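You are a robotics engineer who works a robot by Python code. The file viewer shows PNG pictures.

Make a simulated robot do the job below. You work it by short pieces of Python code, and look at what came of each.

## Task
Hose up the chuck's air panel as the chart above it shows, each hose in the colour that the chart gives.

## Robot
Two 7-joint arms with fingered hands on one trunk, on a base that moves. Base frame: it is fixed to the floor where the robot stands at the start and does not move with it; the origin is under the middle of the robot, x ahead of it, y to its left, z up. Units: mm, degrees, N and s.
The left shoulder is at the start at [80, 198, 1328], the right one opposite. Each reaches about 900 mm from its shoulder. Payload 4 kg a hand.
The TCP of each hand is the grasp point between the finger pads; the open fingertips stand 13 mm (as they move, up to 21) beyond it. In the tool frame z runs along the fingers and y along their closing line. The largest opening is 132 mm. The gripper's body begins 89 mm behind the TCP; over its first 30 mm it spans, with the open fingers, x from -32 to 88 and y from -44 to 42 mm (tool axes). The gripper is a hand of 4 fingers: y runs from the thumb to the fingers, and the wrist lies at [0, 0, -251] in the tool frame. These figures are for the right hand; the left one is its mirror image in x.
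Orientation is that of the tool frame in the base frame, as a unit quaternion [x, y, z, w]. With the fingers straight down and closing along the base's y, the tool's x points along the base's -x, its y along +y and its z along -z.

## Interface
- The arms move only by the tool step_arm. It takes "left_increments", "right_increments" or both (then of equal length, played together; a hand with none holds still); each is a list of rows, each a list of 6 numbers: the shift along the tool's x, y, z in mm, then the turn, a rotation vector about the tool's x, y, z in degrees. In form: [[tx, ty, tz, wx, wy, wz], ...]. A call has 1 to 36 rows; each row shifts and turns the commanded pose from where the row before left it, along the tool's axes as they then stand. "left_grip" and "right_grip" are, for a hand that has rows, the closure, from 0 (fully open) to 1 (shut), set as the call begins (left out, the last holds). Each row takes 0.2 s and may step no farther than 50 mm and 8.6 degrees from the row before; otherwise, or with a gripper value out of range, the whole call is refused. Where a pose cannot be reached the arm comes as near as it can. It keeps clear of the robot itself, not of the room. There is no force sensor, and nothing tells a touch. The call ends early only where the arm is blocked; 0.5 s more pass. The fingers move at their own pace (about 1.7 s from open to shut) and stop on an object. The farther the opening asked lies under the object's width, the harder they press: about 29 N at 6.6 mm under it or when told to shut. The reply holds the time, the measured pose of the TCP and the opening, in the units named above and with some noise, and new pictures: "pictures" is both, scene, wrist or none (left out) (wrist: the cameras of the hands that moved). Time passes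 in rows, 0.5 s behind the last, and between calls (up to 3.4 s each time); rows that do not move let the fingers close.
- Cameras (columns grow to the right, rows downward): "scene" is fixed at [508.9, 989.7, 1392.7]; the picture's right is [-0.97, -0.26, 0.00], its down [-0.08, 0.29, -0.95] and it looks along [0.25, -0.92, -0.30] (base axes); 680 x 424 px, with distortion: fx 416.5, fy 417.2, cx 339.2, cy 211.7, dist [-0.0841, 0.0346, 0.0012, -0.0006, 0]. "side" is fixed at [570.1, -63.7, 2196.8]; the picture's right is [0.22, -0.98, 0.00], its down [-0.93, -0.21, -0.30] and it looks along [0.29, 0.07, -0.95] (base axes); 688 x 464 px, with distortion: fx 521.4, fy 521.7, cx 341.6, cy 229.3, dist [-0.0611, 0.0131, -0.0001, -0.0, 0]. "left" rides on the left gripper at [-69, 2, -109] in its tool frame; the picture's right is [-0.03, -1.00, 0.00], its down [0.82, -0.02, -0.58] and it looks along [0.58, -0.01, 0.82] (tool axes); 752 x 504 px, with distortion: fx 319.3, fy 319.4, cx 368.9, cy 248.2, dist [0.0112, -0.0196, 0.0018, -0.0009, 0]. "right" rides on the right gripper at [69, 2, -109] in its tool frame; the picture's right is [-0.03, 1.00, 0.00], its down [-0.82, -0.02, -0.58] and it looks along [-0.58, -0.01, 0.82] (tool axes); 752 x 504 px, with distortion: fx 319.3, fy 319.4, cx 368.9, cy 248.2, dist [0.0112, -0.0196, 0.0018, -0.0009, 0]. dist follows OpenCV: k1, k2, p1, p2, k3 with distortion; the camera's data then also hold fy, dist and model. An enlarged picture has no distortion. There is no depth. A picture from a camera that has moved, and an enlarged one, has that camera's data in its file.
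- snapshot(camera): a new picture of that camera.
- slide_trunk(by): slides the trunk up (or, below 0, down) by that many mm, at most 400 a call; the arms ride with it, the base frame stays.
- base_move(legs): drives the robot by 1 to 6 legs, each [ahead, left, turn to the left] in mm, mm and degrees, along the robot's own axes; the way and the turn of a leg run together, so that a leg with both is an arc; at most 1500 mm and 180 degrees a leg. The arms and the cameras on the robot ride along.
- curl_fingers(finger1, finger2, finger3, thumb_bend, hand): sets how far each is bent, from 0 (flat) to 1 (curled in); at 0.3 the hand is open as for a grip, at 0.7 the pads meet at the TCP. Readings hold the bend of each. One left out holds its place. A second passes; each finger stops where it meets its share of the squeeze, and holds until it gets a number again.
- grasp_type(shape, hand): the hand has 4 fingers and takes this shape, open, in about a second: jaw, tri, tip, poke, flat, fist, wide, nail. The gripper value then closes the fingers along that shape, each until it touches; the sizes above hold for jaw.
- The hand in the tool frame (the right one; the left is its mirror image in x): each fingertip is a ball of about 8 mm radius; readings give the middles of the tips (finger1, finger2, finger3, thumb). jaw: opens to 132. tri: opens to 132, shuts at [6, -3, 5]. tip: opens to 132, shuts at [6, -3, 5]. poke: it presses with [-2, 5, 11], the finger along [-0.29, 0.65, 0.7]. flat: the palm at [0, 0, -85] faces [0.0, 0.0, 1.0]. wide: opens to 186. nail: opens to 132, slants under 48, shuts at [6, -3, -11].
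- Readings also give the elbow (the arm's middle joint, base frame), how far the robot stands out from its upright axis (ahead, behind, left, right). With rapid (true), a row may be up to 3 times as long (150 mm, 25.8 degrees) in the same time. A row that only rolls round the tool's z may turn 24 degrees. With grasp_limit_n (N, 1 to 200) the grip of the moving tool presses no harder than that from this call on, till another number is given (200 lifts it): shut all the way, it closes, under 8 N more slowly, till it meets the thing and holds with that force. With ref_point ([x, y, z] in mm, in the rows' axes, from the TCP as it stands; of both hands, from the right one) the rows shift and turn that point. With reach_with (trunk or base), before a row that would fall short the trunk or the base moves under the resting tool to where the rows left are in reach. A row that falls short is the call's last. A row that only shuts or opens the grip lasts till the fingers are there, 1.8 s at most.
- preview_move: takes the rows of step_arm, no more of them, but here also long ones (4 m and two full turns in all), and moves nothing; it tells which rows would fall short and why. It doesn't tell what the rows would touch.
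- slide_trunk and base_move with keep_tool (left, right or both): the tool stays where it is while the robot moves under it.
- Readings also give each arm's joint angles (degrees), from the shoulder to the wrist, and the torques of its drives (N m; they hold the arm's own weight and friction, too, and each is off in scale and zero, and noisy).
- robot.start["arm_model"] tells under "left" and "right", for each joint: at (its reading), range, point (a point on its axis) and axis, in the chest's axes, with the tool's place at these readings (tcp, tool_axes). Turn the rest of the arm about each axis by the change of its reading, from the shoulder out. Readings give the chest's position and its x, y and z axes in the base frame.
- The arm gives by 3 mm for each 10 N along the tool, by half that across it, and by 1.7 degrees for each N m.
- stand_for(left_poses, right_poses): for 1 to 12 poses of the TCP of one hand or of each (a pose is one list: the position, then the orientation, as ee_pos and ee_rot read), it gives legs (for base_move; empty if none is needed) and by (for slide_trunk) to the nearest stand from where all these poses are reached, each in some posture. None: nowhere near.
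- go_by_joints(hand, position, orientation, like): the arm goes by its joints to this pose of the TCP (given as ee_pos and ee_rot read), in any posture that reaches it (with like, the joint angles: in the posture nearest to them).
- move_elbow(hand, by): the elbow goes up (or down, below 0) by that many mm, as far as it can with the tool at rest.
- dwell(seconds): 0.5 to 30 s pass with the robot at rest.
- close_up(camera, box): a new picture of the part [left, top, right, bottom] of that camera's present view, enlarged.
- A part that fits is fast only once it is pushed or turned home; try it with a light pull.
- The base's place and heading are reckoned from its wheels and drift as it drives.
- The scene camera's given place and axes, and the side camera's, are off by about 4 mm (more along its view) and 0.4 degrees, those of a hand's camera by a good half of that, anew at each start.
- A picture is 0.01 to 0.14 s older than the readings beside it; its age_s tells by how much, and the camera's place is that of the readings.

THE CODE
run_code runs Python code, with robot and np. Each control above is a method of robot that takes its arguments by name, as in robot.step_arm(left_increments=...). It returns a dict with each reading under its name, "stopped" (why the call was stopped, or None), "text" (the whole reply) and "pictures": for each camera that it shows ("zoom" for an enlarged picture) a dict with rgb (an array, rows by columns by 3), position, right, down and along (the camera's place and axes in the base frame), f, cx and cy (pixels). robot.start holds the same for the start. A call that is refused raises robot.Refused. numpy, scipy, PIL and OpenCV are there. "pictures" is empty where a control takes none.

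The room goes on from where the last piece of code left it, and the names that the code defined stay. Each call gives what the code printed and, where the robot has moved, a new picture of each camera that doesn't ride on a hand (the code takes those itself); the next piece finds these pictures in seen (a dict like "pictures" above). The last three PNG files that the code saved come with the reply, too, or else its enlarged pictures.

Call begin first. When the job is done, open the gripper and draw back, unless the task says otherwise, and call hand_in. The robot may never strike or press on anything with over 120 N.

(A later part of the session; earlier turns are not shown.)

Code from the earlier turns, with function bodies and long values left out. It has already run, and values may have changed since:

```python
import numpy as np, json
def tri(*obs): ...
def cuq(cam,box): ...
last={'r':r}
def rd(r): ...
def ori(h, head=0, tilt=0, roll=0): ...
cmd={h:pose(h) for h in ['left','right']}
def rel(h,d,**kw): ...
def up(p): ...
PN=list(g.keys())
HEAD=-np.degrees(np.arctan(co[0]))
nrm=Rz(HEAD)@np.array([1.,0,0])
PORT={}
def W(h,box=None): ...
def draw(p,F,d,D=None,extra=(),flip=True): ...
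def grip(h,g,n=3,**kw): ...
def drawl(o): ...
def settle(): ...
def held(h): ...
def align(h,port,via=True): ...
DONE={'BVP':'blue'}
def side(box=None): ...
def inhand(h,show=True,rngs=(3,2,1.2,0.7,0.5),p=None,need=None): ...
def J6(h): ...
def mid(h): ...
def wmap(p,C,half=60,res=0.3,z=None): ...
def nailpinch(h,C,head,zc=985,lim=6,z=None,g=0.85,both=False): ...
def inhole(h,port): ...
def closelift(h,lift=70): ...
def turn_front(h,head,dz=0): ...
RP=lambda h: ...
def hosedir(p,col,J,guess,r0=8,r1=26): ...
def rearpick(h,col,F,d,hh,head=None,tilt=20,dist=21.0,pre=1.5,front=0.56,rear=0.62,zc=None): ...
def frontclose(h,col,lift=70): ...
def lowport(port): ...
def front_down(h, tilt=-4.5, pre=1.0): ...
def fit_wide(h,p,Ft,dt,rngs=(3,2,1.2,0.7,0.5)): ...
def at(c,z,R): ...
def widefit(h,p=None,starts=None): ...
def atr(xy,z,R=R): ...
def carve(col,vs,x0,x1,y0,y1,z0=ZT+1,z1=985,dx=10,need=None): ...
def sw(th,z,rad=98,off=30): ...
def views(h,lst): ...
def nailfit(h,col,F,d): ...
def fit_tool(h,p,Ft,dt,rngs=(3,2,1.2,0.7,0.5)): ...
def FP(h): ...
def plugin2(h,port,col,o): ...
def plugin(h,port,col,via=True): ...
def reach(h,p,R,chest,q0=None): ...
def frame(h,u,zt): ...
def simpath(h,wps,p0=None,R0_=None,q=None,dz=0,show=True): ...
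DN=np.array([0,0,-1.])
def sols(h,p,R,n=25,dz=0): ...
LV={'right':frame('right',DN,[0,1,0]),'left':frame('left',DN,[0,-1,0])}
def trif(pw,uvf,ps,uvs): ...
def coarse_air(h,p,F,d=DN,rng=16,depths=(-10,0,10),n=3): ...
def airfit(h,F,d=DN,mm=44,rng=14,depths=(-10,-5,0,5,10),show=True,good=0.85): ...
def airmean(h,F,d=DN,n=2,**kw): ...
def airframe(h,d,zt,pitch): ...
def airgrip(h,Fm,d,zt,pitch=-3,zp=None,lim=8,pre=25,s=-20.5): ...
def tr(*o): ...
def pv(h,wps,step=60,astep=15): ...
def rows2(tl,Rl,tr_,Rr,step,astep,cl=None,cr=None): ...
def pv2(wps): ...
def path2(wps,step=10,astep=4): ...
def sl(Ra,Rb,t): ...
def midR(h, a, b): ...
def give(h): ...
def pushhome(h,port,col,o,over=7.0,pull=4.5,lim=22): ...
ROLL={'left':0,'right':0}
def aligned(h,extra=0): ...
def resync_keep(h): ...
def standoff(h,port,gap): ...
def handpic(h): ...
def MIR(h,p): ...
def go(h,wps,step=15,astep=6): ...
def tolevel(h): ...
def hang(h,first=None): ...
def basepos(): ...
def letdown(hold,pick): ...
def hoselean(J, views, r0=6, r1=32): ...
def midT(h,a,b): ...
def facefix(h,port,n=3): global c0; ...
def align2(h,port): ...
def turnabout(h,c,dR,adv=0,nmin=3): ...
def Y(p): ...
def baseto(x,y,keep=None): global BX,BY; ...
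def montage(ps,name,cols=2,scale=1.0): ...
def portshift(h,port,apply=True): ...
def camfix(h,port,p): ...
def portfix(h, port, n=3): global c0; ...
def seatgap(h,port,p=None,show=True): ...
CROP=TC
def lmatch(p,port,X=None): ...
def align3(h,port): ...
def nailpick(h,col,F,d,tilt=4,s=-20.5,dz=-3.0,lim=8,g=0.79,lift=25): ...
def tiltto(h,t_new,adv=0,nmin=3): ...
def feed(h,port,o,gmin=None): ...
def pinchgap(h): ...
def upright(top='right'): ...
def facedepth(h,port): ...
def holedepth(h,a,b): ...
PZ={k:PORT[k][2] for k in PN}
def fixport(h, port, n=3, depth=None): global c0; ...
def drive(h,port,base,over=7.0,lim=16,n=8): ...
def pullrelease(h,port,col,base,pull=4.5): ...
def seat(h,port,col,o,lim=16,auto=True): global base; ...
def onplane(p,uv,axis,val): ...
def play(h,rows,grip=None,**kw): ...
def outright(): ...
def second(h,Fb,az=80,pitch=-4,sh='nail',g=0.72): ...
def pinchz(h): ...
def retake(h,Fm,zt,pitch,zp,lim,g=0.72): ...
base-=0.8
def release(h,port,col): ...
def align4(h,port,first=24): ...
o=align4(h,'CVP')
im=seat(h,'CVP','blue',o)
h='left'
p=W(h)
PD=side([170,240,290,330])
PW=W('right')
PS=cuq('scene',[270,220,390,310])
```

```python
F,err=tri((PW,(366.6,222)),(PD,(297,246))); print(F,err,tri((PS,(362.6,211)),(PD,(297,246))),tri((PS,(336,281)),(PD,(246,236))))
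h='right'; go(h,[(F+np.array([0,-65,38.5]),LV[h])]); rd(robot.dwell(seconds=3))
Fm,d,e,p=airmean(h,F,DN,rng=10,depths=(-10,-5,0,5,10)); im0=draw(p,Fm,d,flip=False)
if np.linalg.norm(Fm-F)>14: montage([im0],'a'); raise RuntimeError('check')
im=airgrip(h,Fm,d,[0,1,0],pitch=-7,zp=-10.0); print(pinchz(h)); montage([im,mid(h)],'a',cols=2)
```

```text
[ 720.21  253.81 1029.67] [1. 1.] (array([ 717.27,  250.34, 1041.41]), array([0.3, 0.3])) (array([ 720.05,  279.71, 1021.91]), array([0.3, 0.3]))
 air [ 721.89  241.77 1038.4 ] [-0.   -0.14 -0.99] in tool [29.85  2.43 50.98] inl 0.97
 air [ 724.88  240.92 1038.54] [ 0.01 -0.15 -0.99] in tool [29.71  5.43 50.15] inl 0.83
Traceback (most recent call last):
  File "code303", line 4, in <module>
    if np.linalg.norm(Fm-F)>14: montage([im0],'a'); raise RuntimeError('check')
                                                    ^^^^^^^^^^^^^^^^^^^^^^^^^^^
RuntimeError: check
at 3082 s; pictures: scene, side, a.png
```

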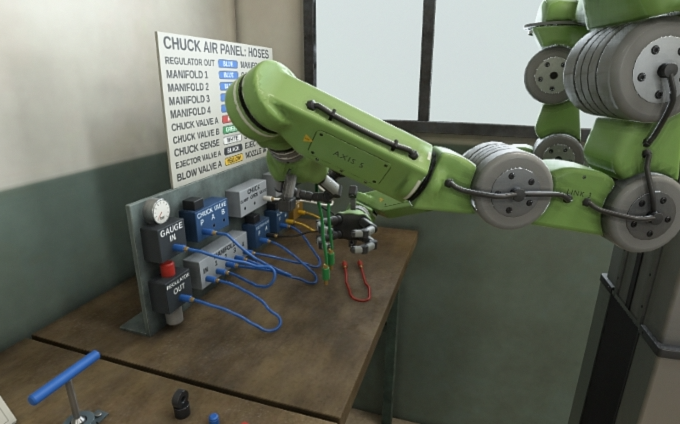

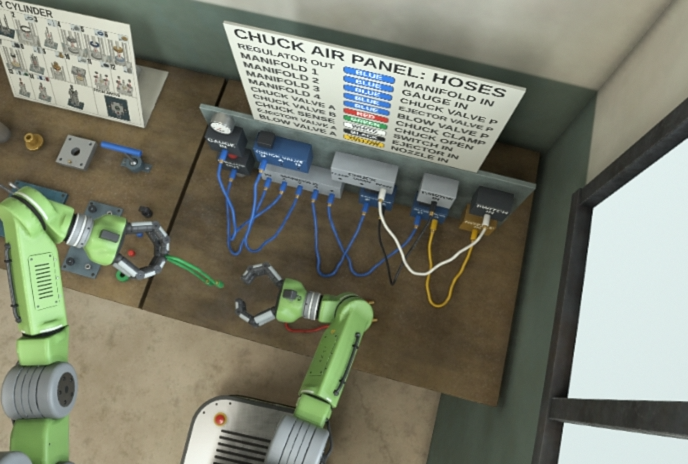

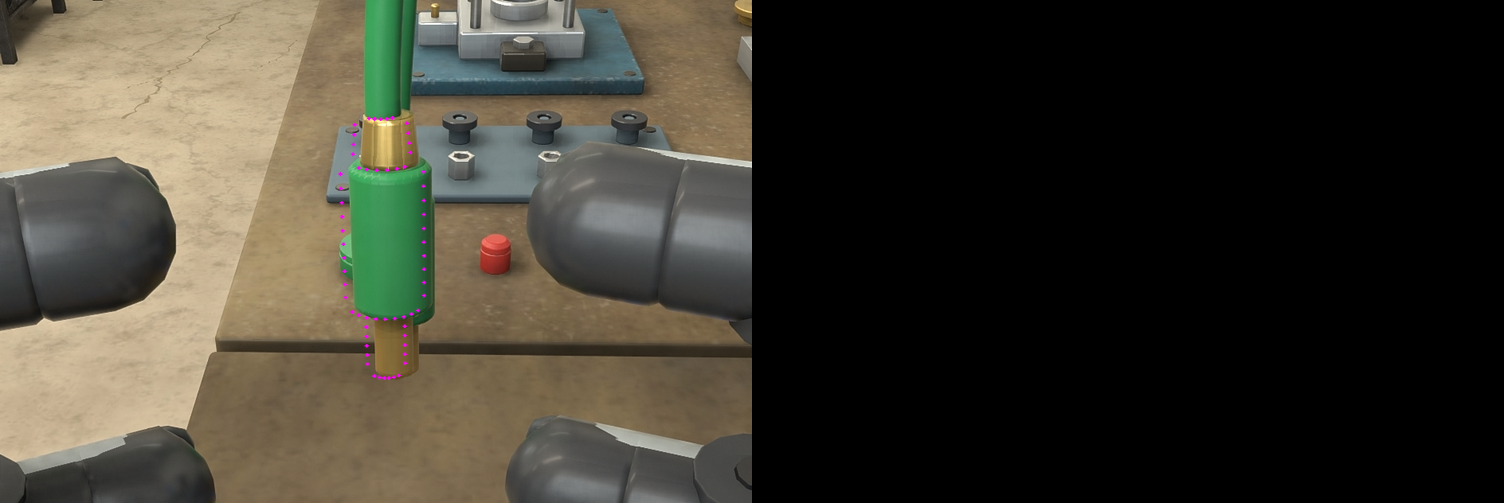

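```python
rd(robot.dwell(seconds=12)); Fm,d,e,p=airmean(h,Fm,d,rng=8,depths=(-5,0,5))
im=airgrip(h,Fm,d,[0,1,0],pitch=-6,zp=-10.0); print(pinchz(h)); montage([im,mid(h)],'a',cols=2)
```

```text
air [ 726.05  240.75 1038.72] [ 0.02 -0.14 -0.99] in tool [29.53  6.6  49.98] inl 0.89
 air [ 726.03  240.46 1038.87] [ 0.02 -0.13 -0.99] in tool [29.38  6.57 49.7 ] inl 0.88
 air [ 724.72  239.69 1039.99] [ 0.01 -0.13 -0.99] in tool [38.15  0.27 15.57] inl 0.91
 air [ 724.87  239.96 1039.96] [ 0.01 -0.12 -0.99] in tool [38.13  0.33 15.82] inl 0.92
 air [ 724.09  239.61 1038.16] [ 0.01 -0.13 -0.99] in tool [39.07 -0.26 -6.7 ] inl 0.94
 air [ 724.22  239.66 1038.21] [ 0.01 -0.13 -0.99] in tool [39.   -0.13 -6.66] inl 0.94
 in tool [39.39 -0.28 -9.61] yaw,pitch [ 1.9  -0.95] inl 0.81
 tips [  7.6 -10.3  11.8 -10.5 -12.8 -10.6 -11.2 -11.7]
-9.968225505745263
at 3105 s; pictures: scene, side, a.png
```

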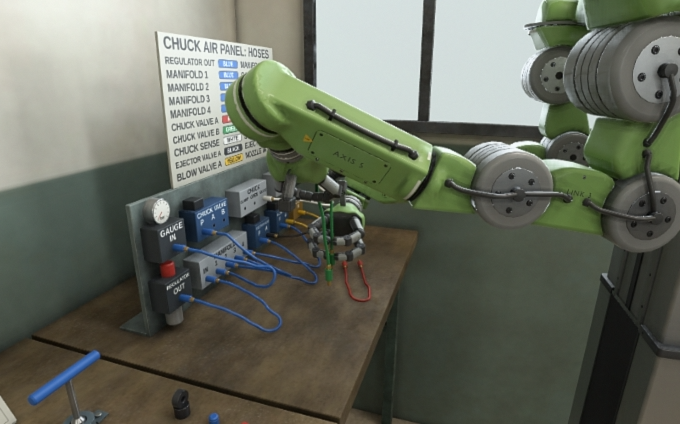

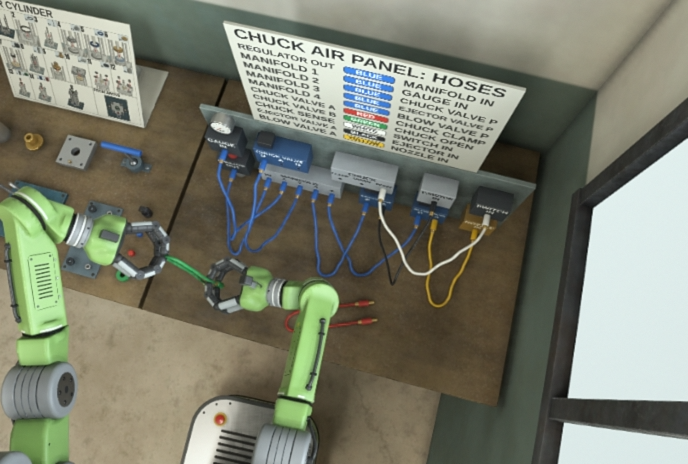

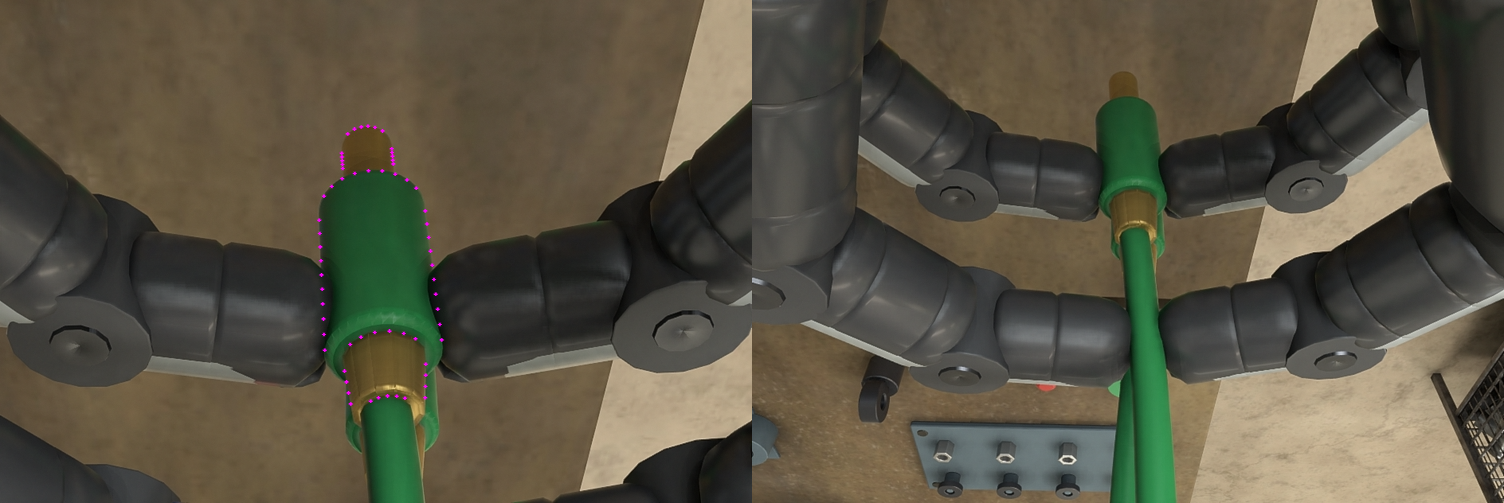

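```python
letdown('left','right')
go('right',[(MIR('right',[905,25,1245]),midR('right',28,0))],step=8,astep=4); rd(robot.dwell(seconds=15)); inhand('right')
PS=cuq('scene',[260,150,440,330]); PD=side([170,210,350,350])
montage([PS['rgb'],PD['rgb']],'a',cols=2)
```

```text
in tool [39.58 -0.42 -9.01] yaw,pitch [ 1.17 -2.97] inl 0.81
 in tool [40.06 -0.57 -8.86] yaw,pitch [ 0.65 -1.91] inl 0.81
at 3147 s; pictures: scene, side, a.png
```

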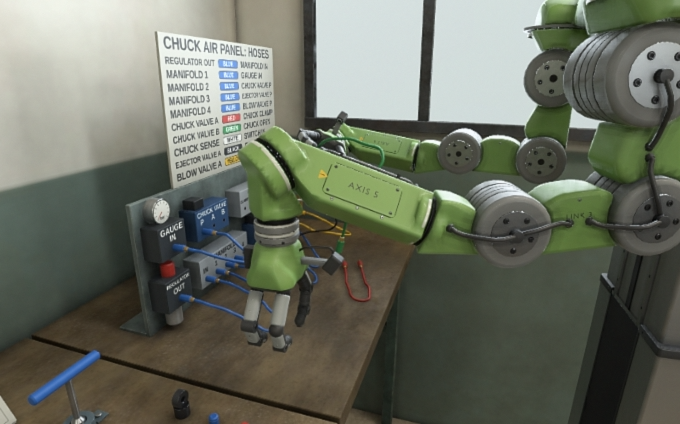

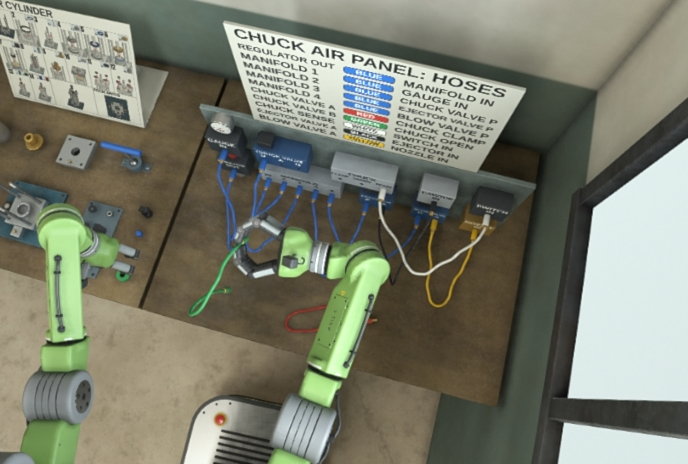

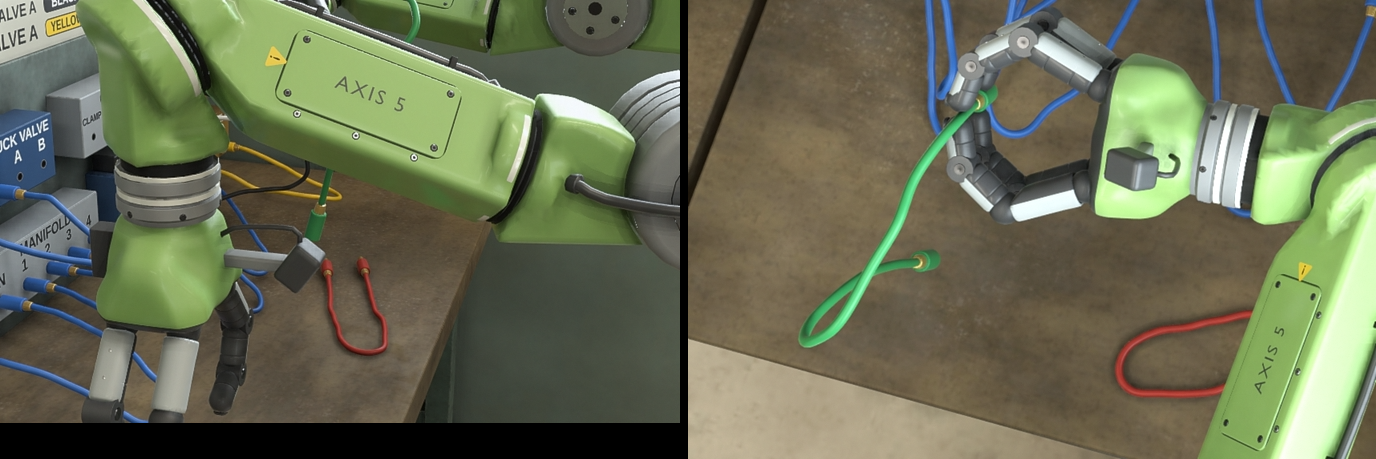

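```python
Fb,err=tri((PS,(313,240)),(PD,(243,259))); print(Fb,err)
Fb=Fb+[4,-10,-3]; sh=Y([838,-5,Fb[2]-15])-Fb; print(sh)
go('right',[(cmd['right'][0]+sh,None)],step=3); Fb=Fb+sh; rd(robot.dwell(seconds=8))
h='left'; Fm,d,zt,p=second(h,Fb); montage([draw(p,Fm,d,flip=False),W(h)['rgb']],'a')
```

```text
[ 716.08  226.97 1059.38] [0.9 0.9]
[ -1.08 -16.97 -15.  ]
 air [ 716.91  198.24 1041.66] [ 0.25 -0.   -0.97] in tool [33.93 -1.84 58.35] inl 0.95
 air [ 716.89  198.3  1041.71] [ 0.25 -0.   -0.97] in tool [33.9  -1.85 58.27] inl 0.95
at 3172 s; pictures: scene, side, a.png
```

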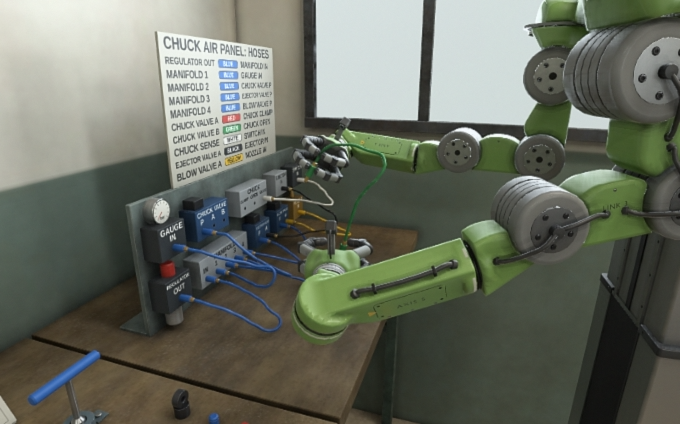

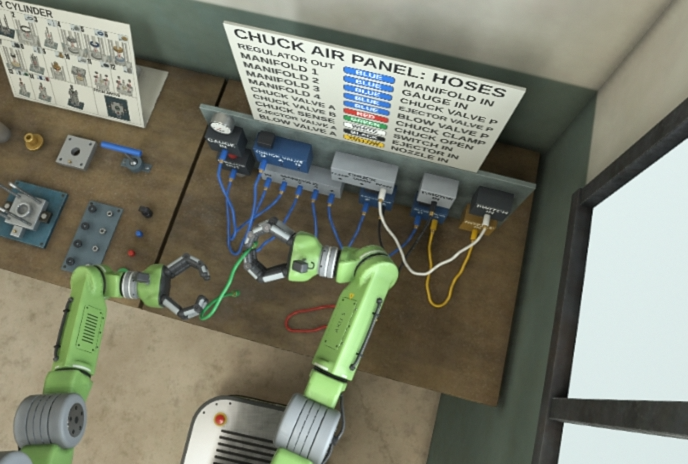

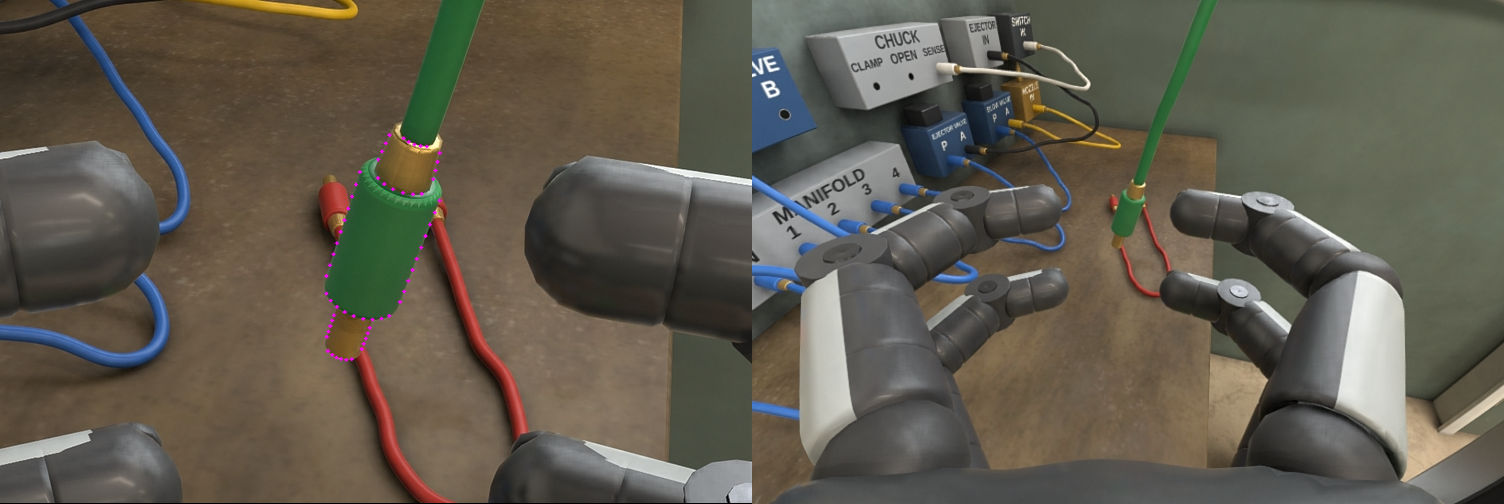

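```python
im=airgrip(h,Fm,d,zt,pitch=-3,zp=-10.5,pre=0); print(pinchz(h),pinchgap(h)); ims=[mid(h)]
if pinchgap(h)>21 and -12.5<pinchz(h)<-6: ims+=upright('right')
montage(ims,'a',cols=3)
```

```text
air [ 717.45  199.68 1041.88] [ 0.25 -0.01 -0.97] in tool [ 37.36   2.68 -11.41] inl 0.97
 air [ 717.78  199.2  1041.74] [ 0.25 -0.01 -0.97] in tool [ 37.67   2.92 -10.76] inl 0.98
 in tool [ 39.02   2.52 -11.58] yaw,pitch [3.38 2.16] inl 0.75
 tips [  6.8 -10.3  12.1 -11.2 -13.7 -11.2 -10.5 -10.1]
-10.781627027908787 25.799999999999997
 in tool [ 38.84   2.52 -11.54] yaw,pitch [3.37 1.3 ] inl 0.81
 in tool [39.91 -0.52 -8.73] yaw,pitch [ 0.9  -2.66] inl 0.77
 in tool [ 38.59   2.63 -11.65] yaw,pitch [3.64 0.64] inl 0.77
 in tool [39.25 -0.45 -9.11] yaw,pitch [ 1.19 -3.52] inl 0.77
 in tool [ 38.44   2.61 -11.77] yaw,pitch [3.99 0.59] inl 0.77
 in tool [39.59 -0.43 -8.63] yaw,pitch [ 1.39 -3.86] inl 0.84
 in tool [ 38.15   2.71 -12.1 ] yaw,pitch [4.38 1.1 ] inl 0.73
 in tool [39.4  -0.35 -8.91] yaw,pitch [ 1.85 -3.4 ] inl 0.83
at 3190 s; pictures: scene, side, a.png
```

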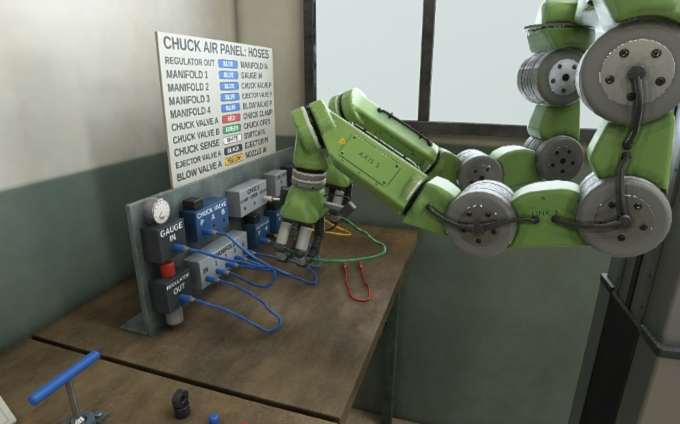

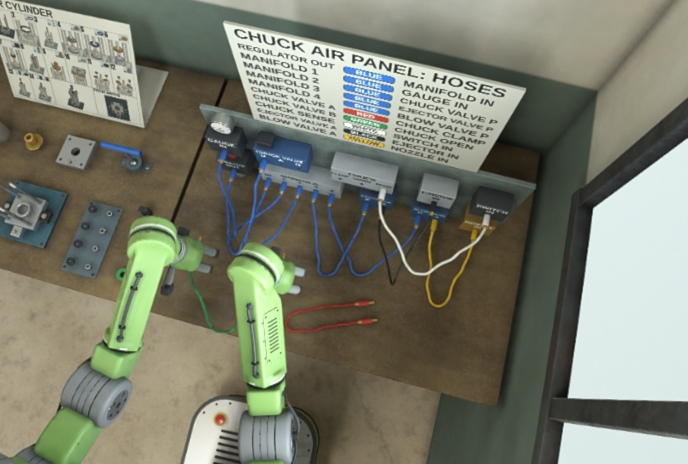

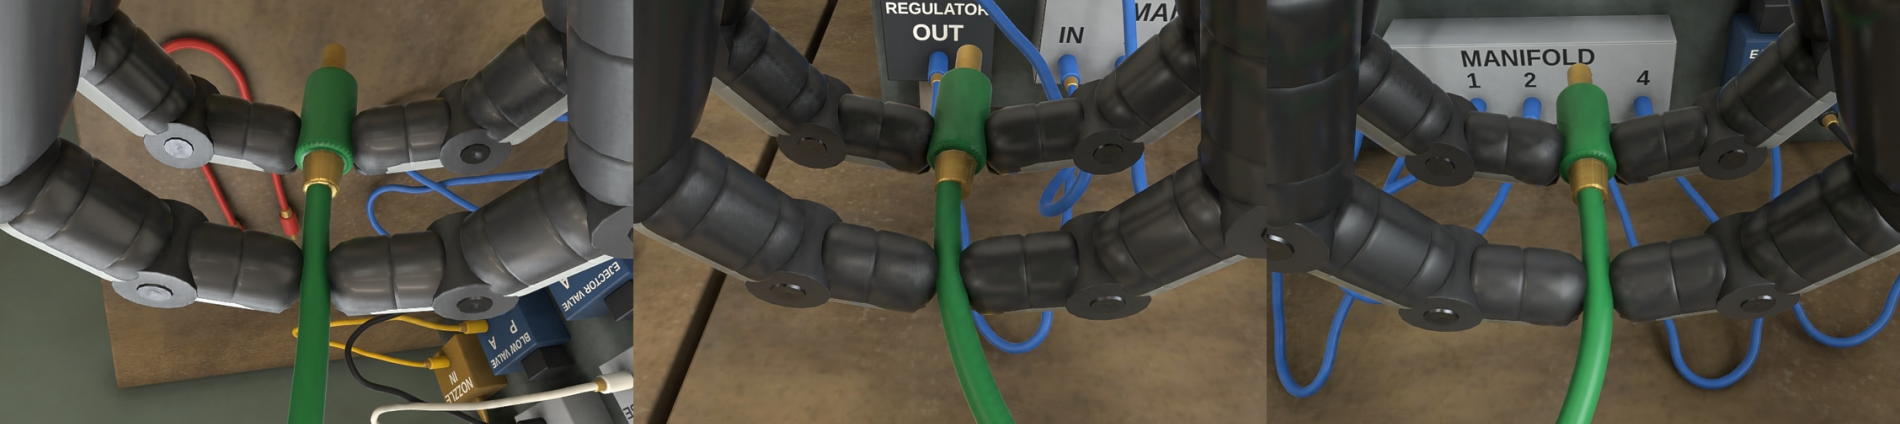

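```python
baseto(228,75)
wps=[([815,150,1082],ori('left',HEAD,4),[805,-45,1085],ori('right',HEAD,6))]
if not pv2(wps): raise RuntimeError('pv')
path2(wps); baseto(340,75,keep='both')
wps=[([900,132,1075],ori('left',HEAD+4,2),[835,-55,1085],ori('right',HEAD-8,6))]
if not pv2(wps): raise RuntimeError('pv')
path2(wps); h='left'; inhand(h); t,R=standoff(h,'CVB',40); go(h,[(t,R)]); settle(); portshift(h,'CVB')
o=align4(h,'CVB'); montage([drawl(o),up(W(h))],'a',cols=2)
```

```text
base [223.4  80.2   0.4] None
base [343.6  71.3  -0.1] None
 in tool [ 38.96   2.78 -11.42] yaw,pitch [4.57 1.9 ] inl 0.75
 port shift lat 2.5 up -3.8 match 0.79
 in tool [ 38.84   2.76 -11.52] yaw,pitch [4.52 1.91] inl 0.78
 in tool [ 38.41   2.75 -11.9 ] yaw,pitch [4.52 1.74] inl 0.8
 depth [-4.33 -4.43 -4.46] m 0.99
 shift lat 2.5, z offset -1.0 m 0.99
 look gap 12.7 lat -1.46 up -0.75 | yaw 0.1 pitch 0.8 | rim 48 sc 0.82 inl 0.78 [ 38.12   2.76 -12.15]
 look gap 7.7 lat -0.12 up 0.13 | yaw 0.1 pitch 0.9 | rim 37 sc 0.83 inl 0.78 [ 38.15   2.76 -12.14]
 look gap 5.6 lat -0.12 up -1.59 | yaw 0.1 pitch 0.8 | rim 27 sc 0.79 inl 0.78 [ 38.13   2.75 -12.15]
 look gap 4.5 lat 0.29 up -1.04 | yaw 0.1 pitch 0.9 | rim 27 sc 0.81 inl 0.78 [ 38.25   2.76 -12.07]
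 look gap 4.7 lat -0.11 up -0.01 | yaw 0.0 pitch 0.8 | rim 30 sc 0.81 inl 0.78 [ 38.17   2.77 -12.14]
at 3220 s; pictures: scene, side, a.png
```

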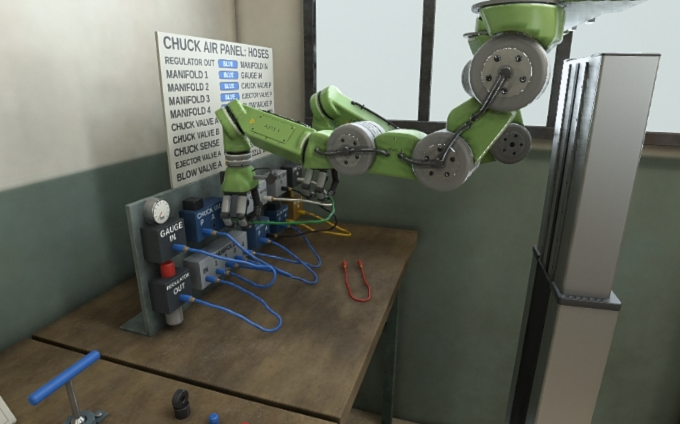

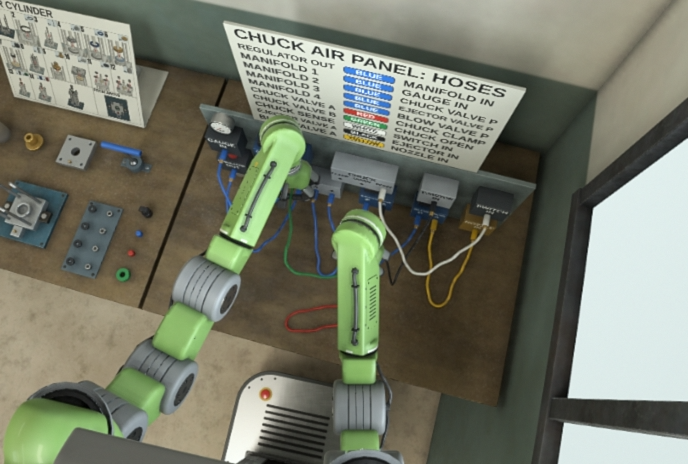

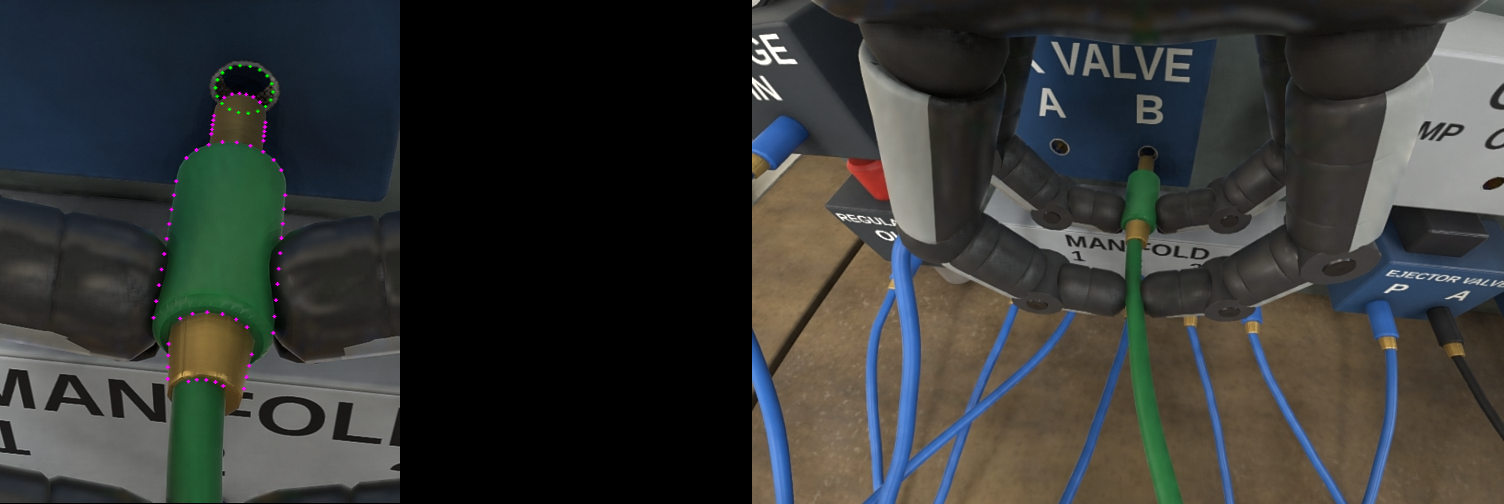

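```python
im=seat(h,'CVB','green',o); print(DONE.get('CVB')); montage([im,up(W('right'))],'a',cols=2)
```

```text
chk gap 9.2 (8.9) lat -0.2 up -0.7 | pitch 2.9 give 2.6 J6 0.34 inl 0.62
 entered? True give 1.6 dJ6 0.55 gap 9.1
 gaps [ 8.89  5.66  4.79  1.4   0.13 -0.17] give [1.5  0.8  3.64 2.69 4.84 6.32] J6 [0.28, 0.44, 0.82, 0.77, 1.06, 1.58] pitch [2.7  2.77 3.16 2.38 3.64 2.5 ]
 now gap -0.2 [-3.74  1.95] 0.55
 pull: gap 1.31 give -3.5 J6 -1.29
Traceback (most recent call last):
  File "code309", line 1, in <module>
    im=seat(h,'CVB','green',o); print(DONE.get('CVB')); montage([im,up(W('right'))],'a',cols=2)
  File "code261", line 10, in seat
    return pullrelease(h,port,col,base)
  File "code257", line 12, in pullrelease
    if o['gap']>1.3: raise RuntimeError('came out on the pull')
                     ^^^^^^^^^^^^^^^^^^^^^^^^^^^^^^^^^^^^^^^^^^
RuntimeError: came out on the pull
at 3238 s; pictures: scene, side, 3825_zoom.png, 3829_zoom.png, 3832_zoom.png
```

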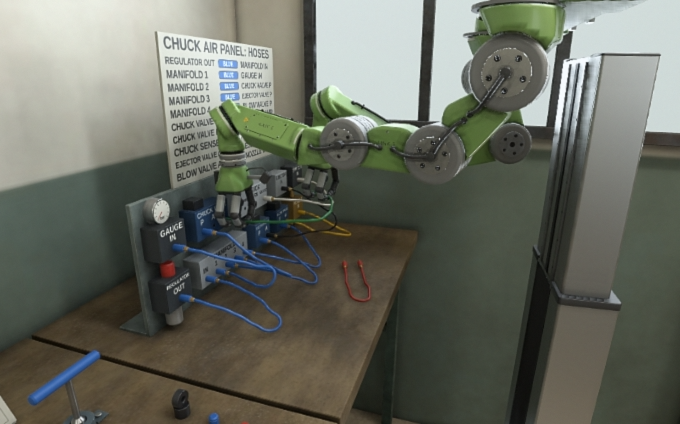

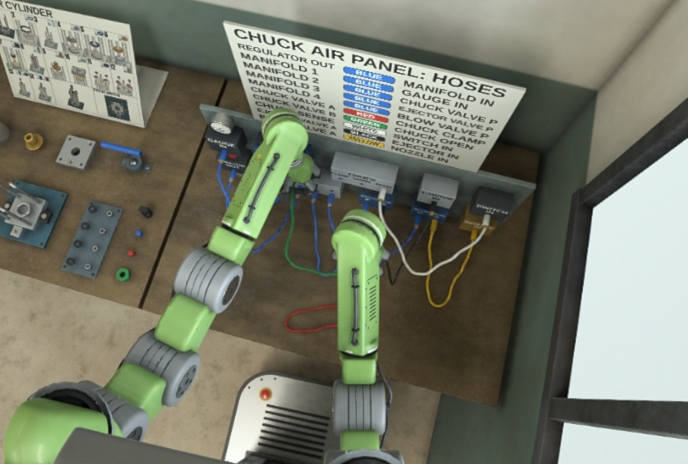

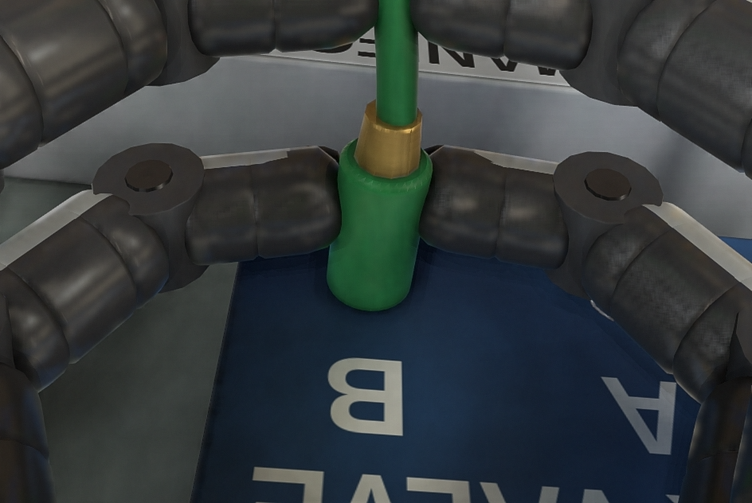

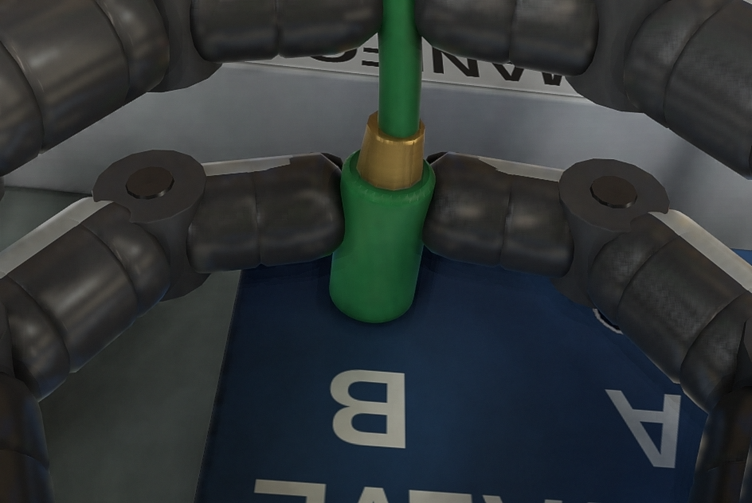

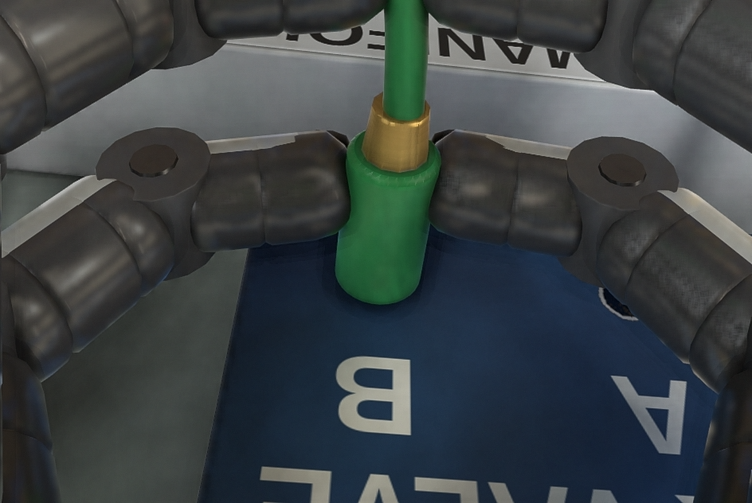

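```python
o=drive(h,'CVB',base,over=8.5,lim=18)
for k in range(3):
    rel(h,-1.2*nrm,step=1.2); settle(); o=inhole(h,'CVB'); print('gap %.2f give %.1f J6 %.2f'%(o['gap'],give(h)-base,J6(h)))
montage([draw(o['p'],o['F'],o['d'])],'a',cols=1)
```

```text
gaps [ 2.1   2.3   1.14 -0.22  0.04] give [-0.11  2.49  4.31  5.78  7.6 ] J6 [-0.17, 0.5, 0.82, 1.51, 2.2] pitch [2.78 2.8  3.55 2.41 2.05]
 now gap 0.0 [-4.23  2.54] 0.55
gap 0.04 give 0.4 J6 -0.10
gap 0.03 give -0.6 J6 -0.35
gap 0.02 give -1.8 J6 -0.86
at 3254 s; pictures: scene, side, a.png
```

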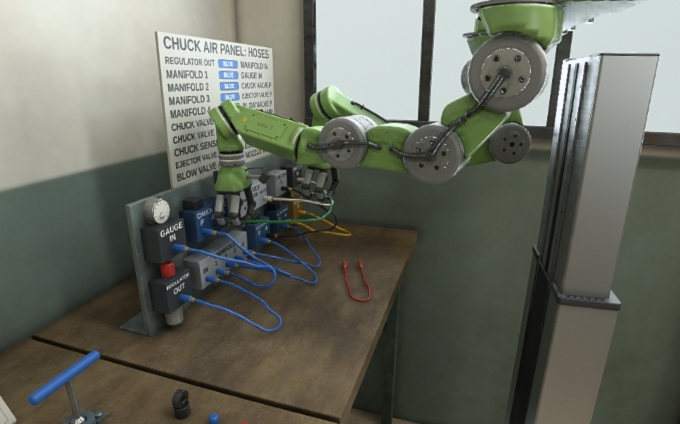

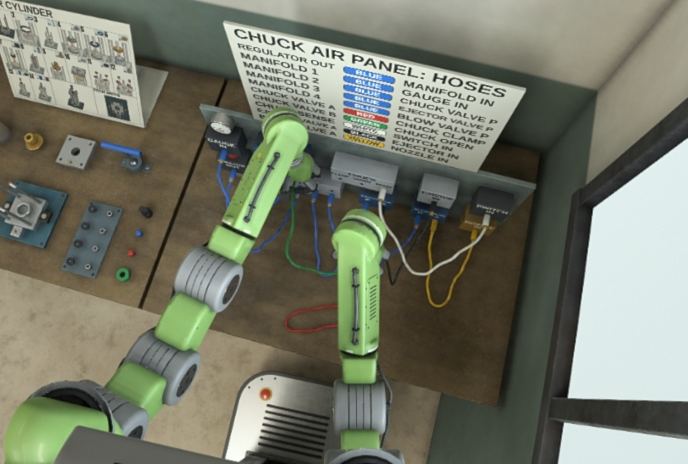

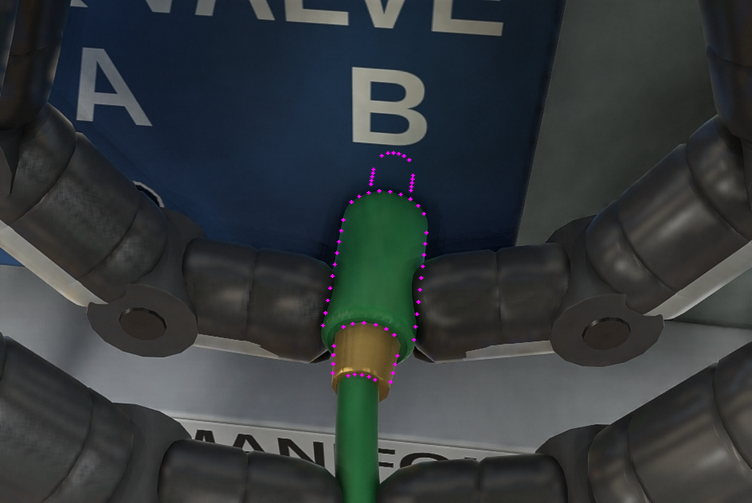

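```python
rel(h,6*nrm,step=2); rel(h,-(give(h)-base)*nrm,step=2)
im=release(h,'CVB','green'); print(DONE.get('CVB'))
for q in PN: PORT[q][2]=PZ[q]
go('left',[(cmd['left'][0]+np.array([-35,15,10]),ori('left',0,6)),([870,290,1112],ori('left',0,10))])
h='right'; ROLL[h]=-15; inhand(h); t,R=standoff(h,'OPEN',45)
print(reach(h,standoff(h,'OPEN',-13)[0],R,np.array(last['r']['chest position'])))
go(h,[([880,-30,1085],ori(h,HEAD-4,4,-8)),(t+[0,0,8],R)],step=10,astep=4); settle(); portshift(h,'OPEN')
o=align4(h,'OPEN'); montage([im,drawl(o),up(W(h))],'a',cols=3)
```

```text
CVB seat gap -0.05 lat 0.00 | match 0.98 inl 0.75
('green', -0.05)
 in tool [ 38.98  -0.14 -10.06] yaw,pitch [ 2.46 -3.08] inl 0.81
(array([ -17.01,   35.76,   38.43,   29.75,   33.76, -133.95,  -22.61]), np.float64(0.006940850167485491))
 port shift lat -1.0 up -2.0 match 0.96
 in tool [ 38.52  -0.3  -10.68] yaw,pitch [ 1.83 -2.36] inl 0.81
 in tool [ 38.69  -0.31 -10.45] yaw,pitch [ 1.82 -2.25] inl 0.83
 depth [-3.86 -3.9  -3.85] m 0.98
 shift lat 0.0, z offset 0.8 m 0.98
 look gap 11.1 lat 0.15 up -1.30 | yaw 0.1 pitch 0.2 | rim 41 sc 0.86 inl 0.83 [ 38.78  -0.32 -10.37]
 look gap 8.7 lat -0.18 up -0.53 | yaw 0.2 pitch 0.3 | rim 36 sc 0.85 inl 0.83 [ 38.82  -0.32 -10.34]
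 look gap 5.5 lat 0.76 up -1.83 | yaw 0.0 pitch 0.3 | rim 27 sc 0.82 inl 0.83 [ 38.84  -0.32 -10.35]
 look gap 4.6 lat 0.58 up -0.29 | yaw 0.0 pitch 0.2 | rim 29 sc 0.83 inl 0.83 [ 38.88  -0.31 -10.3 ]
 look gap 4.6 lat 0.04 up -0.75 | yaw 0.0 pitch 0.2 | rim 27 sc 0.82 inl 0.83 [ 38.89  -0.32 -10.3 ]
at 3280 s; pictures: scene, side, a.png
```

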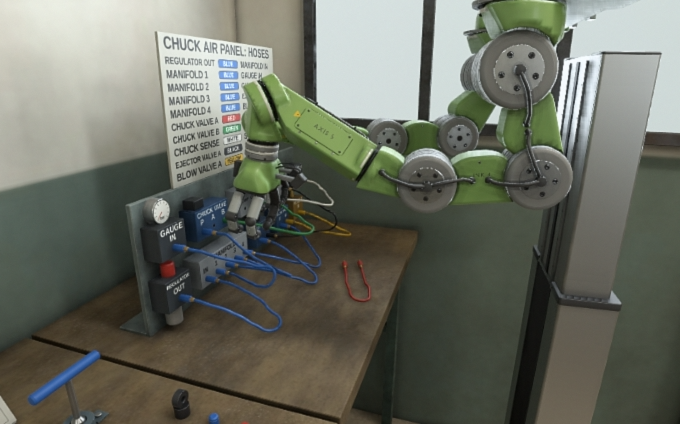

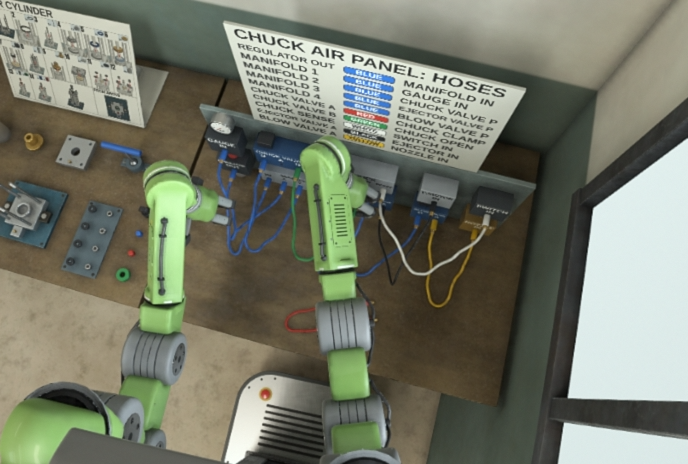

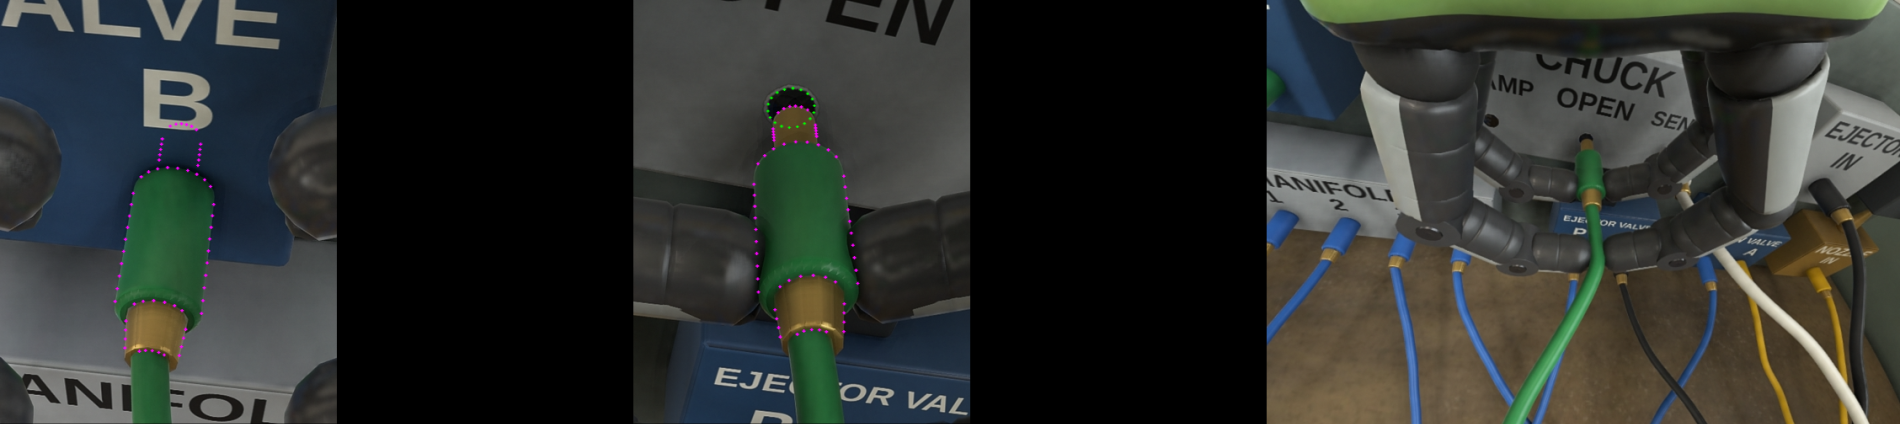

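```python
def pullrelease(h,port,col,base,pull=2.3):
    rel(h,-(give(h)-base+pull)*nrm,step=2); settle(); o=inhole(h,port); g=give(h)-base; print(' pull: gap %.2f give %.1f J6 %.2f'%(o['gap'],g,J6(h)))
    rel(h,(5.5-g)*nrm,step=2); rel(h,-(give(h)-base)*nrm,step=2.5)
    if o['gap']>1.3: raise RuntimeError('came out on the pull')
    return release(h,port,col)
im=seat(h,'OPEN','green',o); print(DONE.get('OPEN')); montage([im,up(W('right'))],'a',cols=2)
```

```text
chk gap 7.6 (9.1) lat -1.1 up 1.5 | pitch -0.3 give 0.8 J6 -0.02 inl 0.55
 entered? True give 1.9 dJ6 0.33 gap 7.4
 gaps [ 7.13  6.05  4.83  2.54 -0.19 -0.36] give [0.19 2.11 4.99 5.59 4.3  6.19] J6 [-0.1, 0.22, 0.57, 0.69, 1.04, 1.13] pitch [-1.27 -0.96 -0.07 -0.7   0.16  0.42]
 now gap -0.2 [-3.84 -0.02] 0.55
 pull: gap -0.07 give -2.0 J6 -0.73
 OPEN seat gap -0.26 lat 0.09 | match 0.94 inl 0.75
('green', -0.26)
at 3295 s; pictures: scene, side, a.png
```

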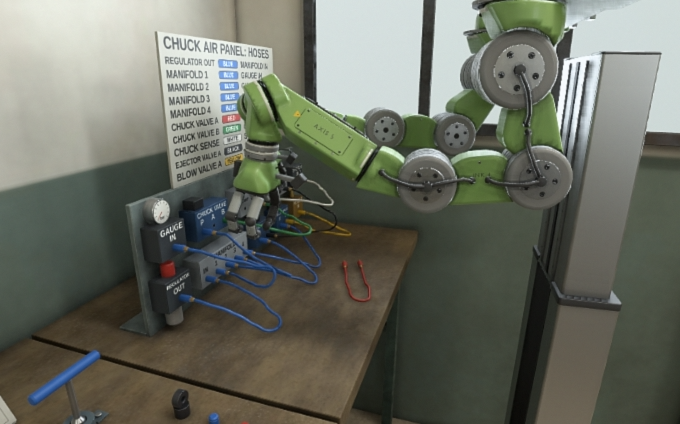

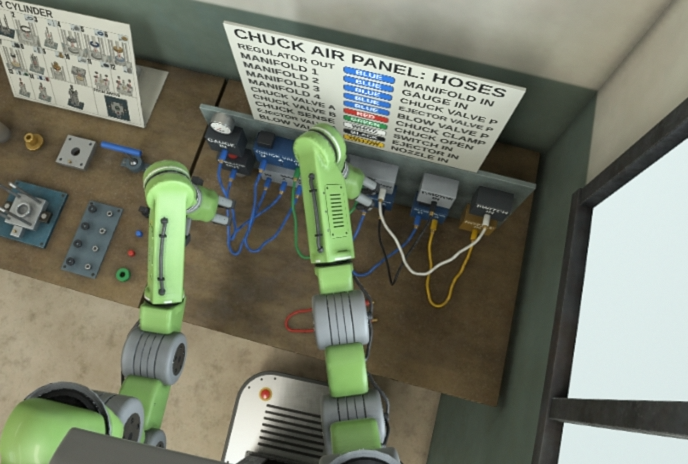

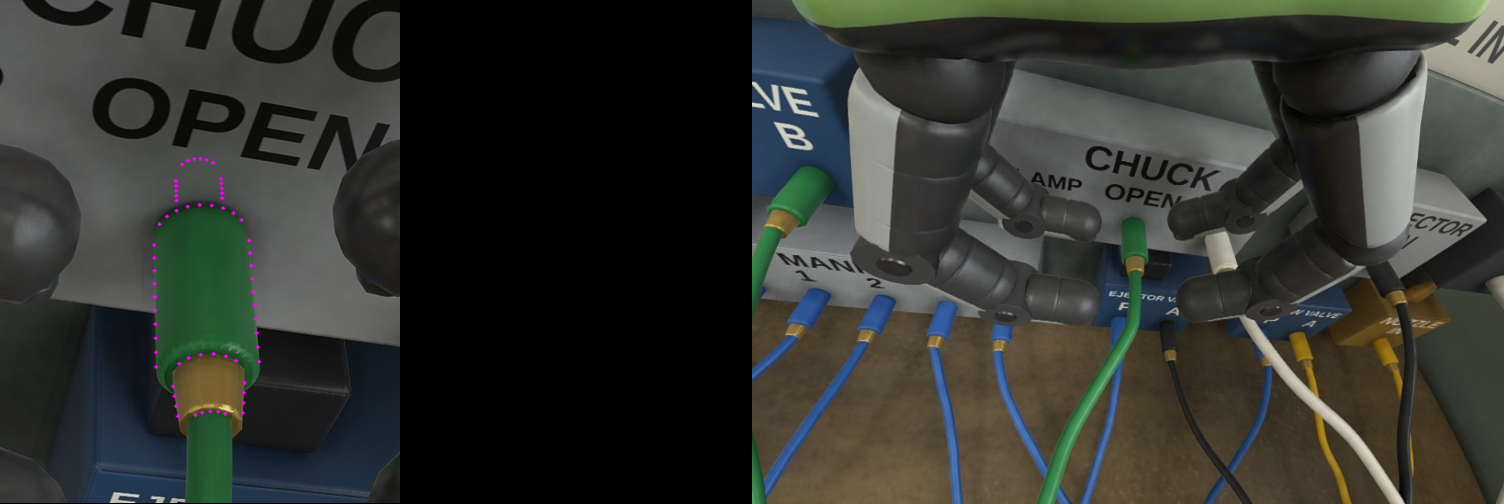

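```python
for q in PN: PORT[q][2]=PZ[q]
ROLL['right']=0
go('right',[(cmd['right'][0]+np.array([-35,-5,12]),ori('right',0,5,-8)),([870,-70,1118],ori('right',0,10))])
baseto(222,60); print(cmd['right'][0],cmd['left'][0])
tolevel('right'); print(outright())
go('right',[(cmd['right'][0]+[0,-60,10],None)]); print(outright())
h='left'; go(h,[([705,170,1040],ori(h,5,3)),([665,100,960],ori(h,12,0))]); grip(h,0.62,4); settle()
p=W(h); montage([wmap(p,[695,70],70,0.28),up(p)],'a',cols=2)
```

```text
base [224.4  59.5  -0.1] None
[ 751.7  -80.3 1117.5] [ 748.4  280.3 1112.5]
-317.5
-376.5
at 3316 s; pictures: scene, side, a.png
```

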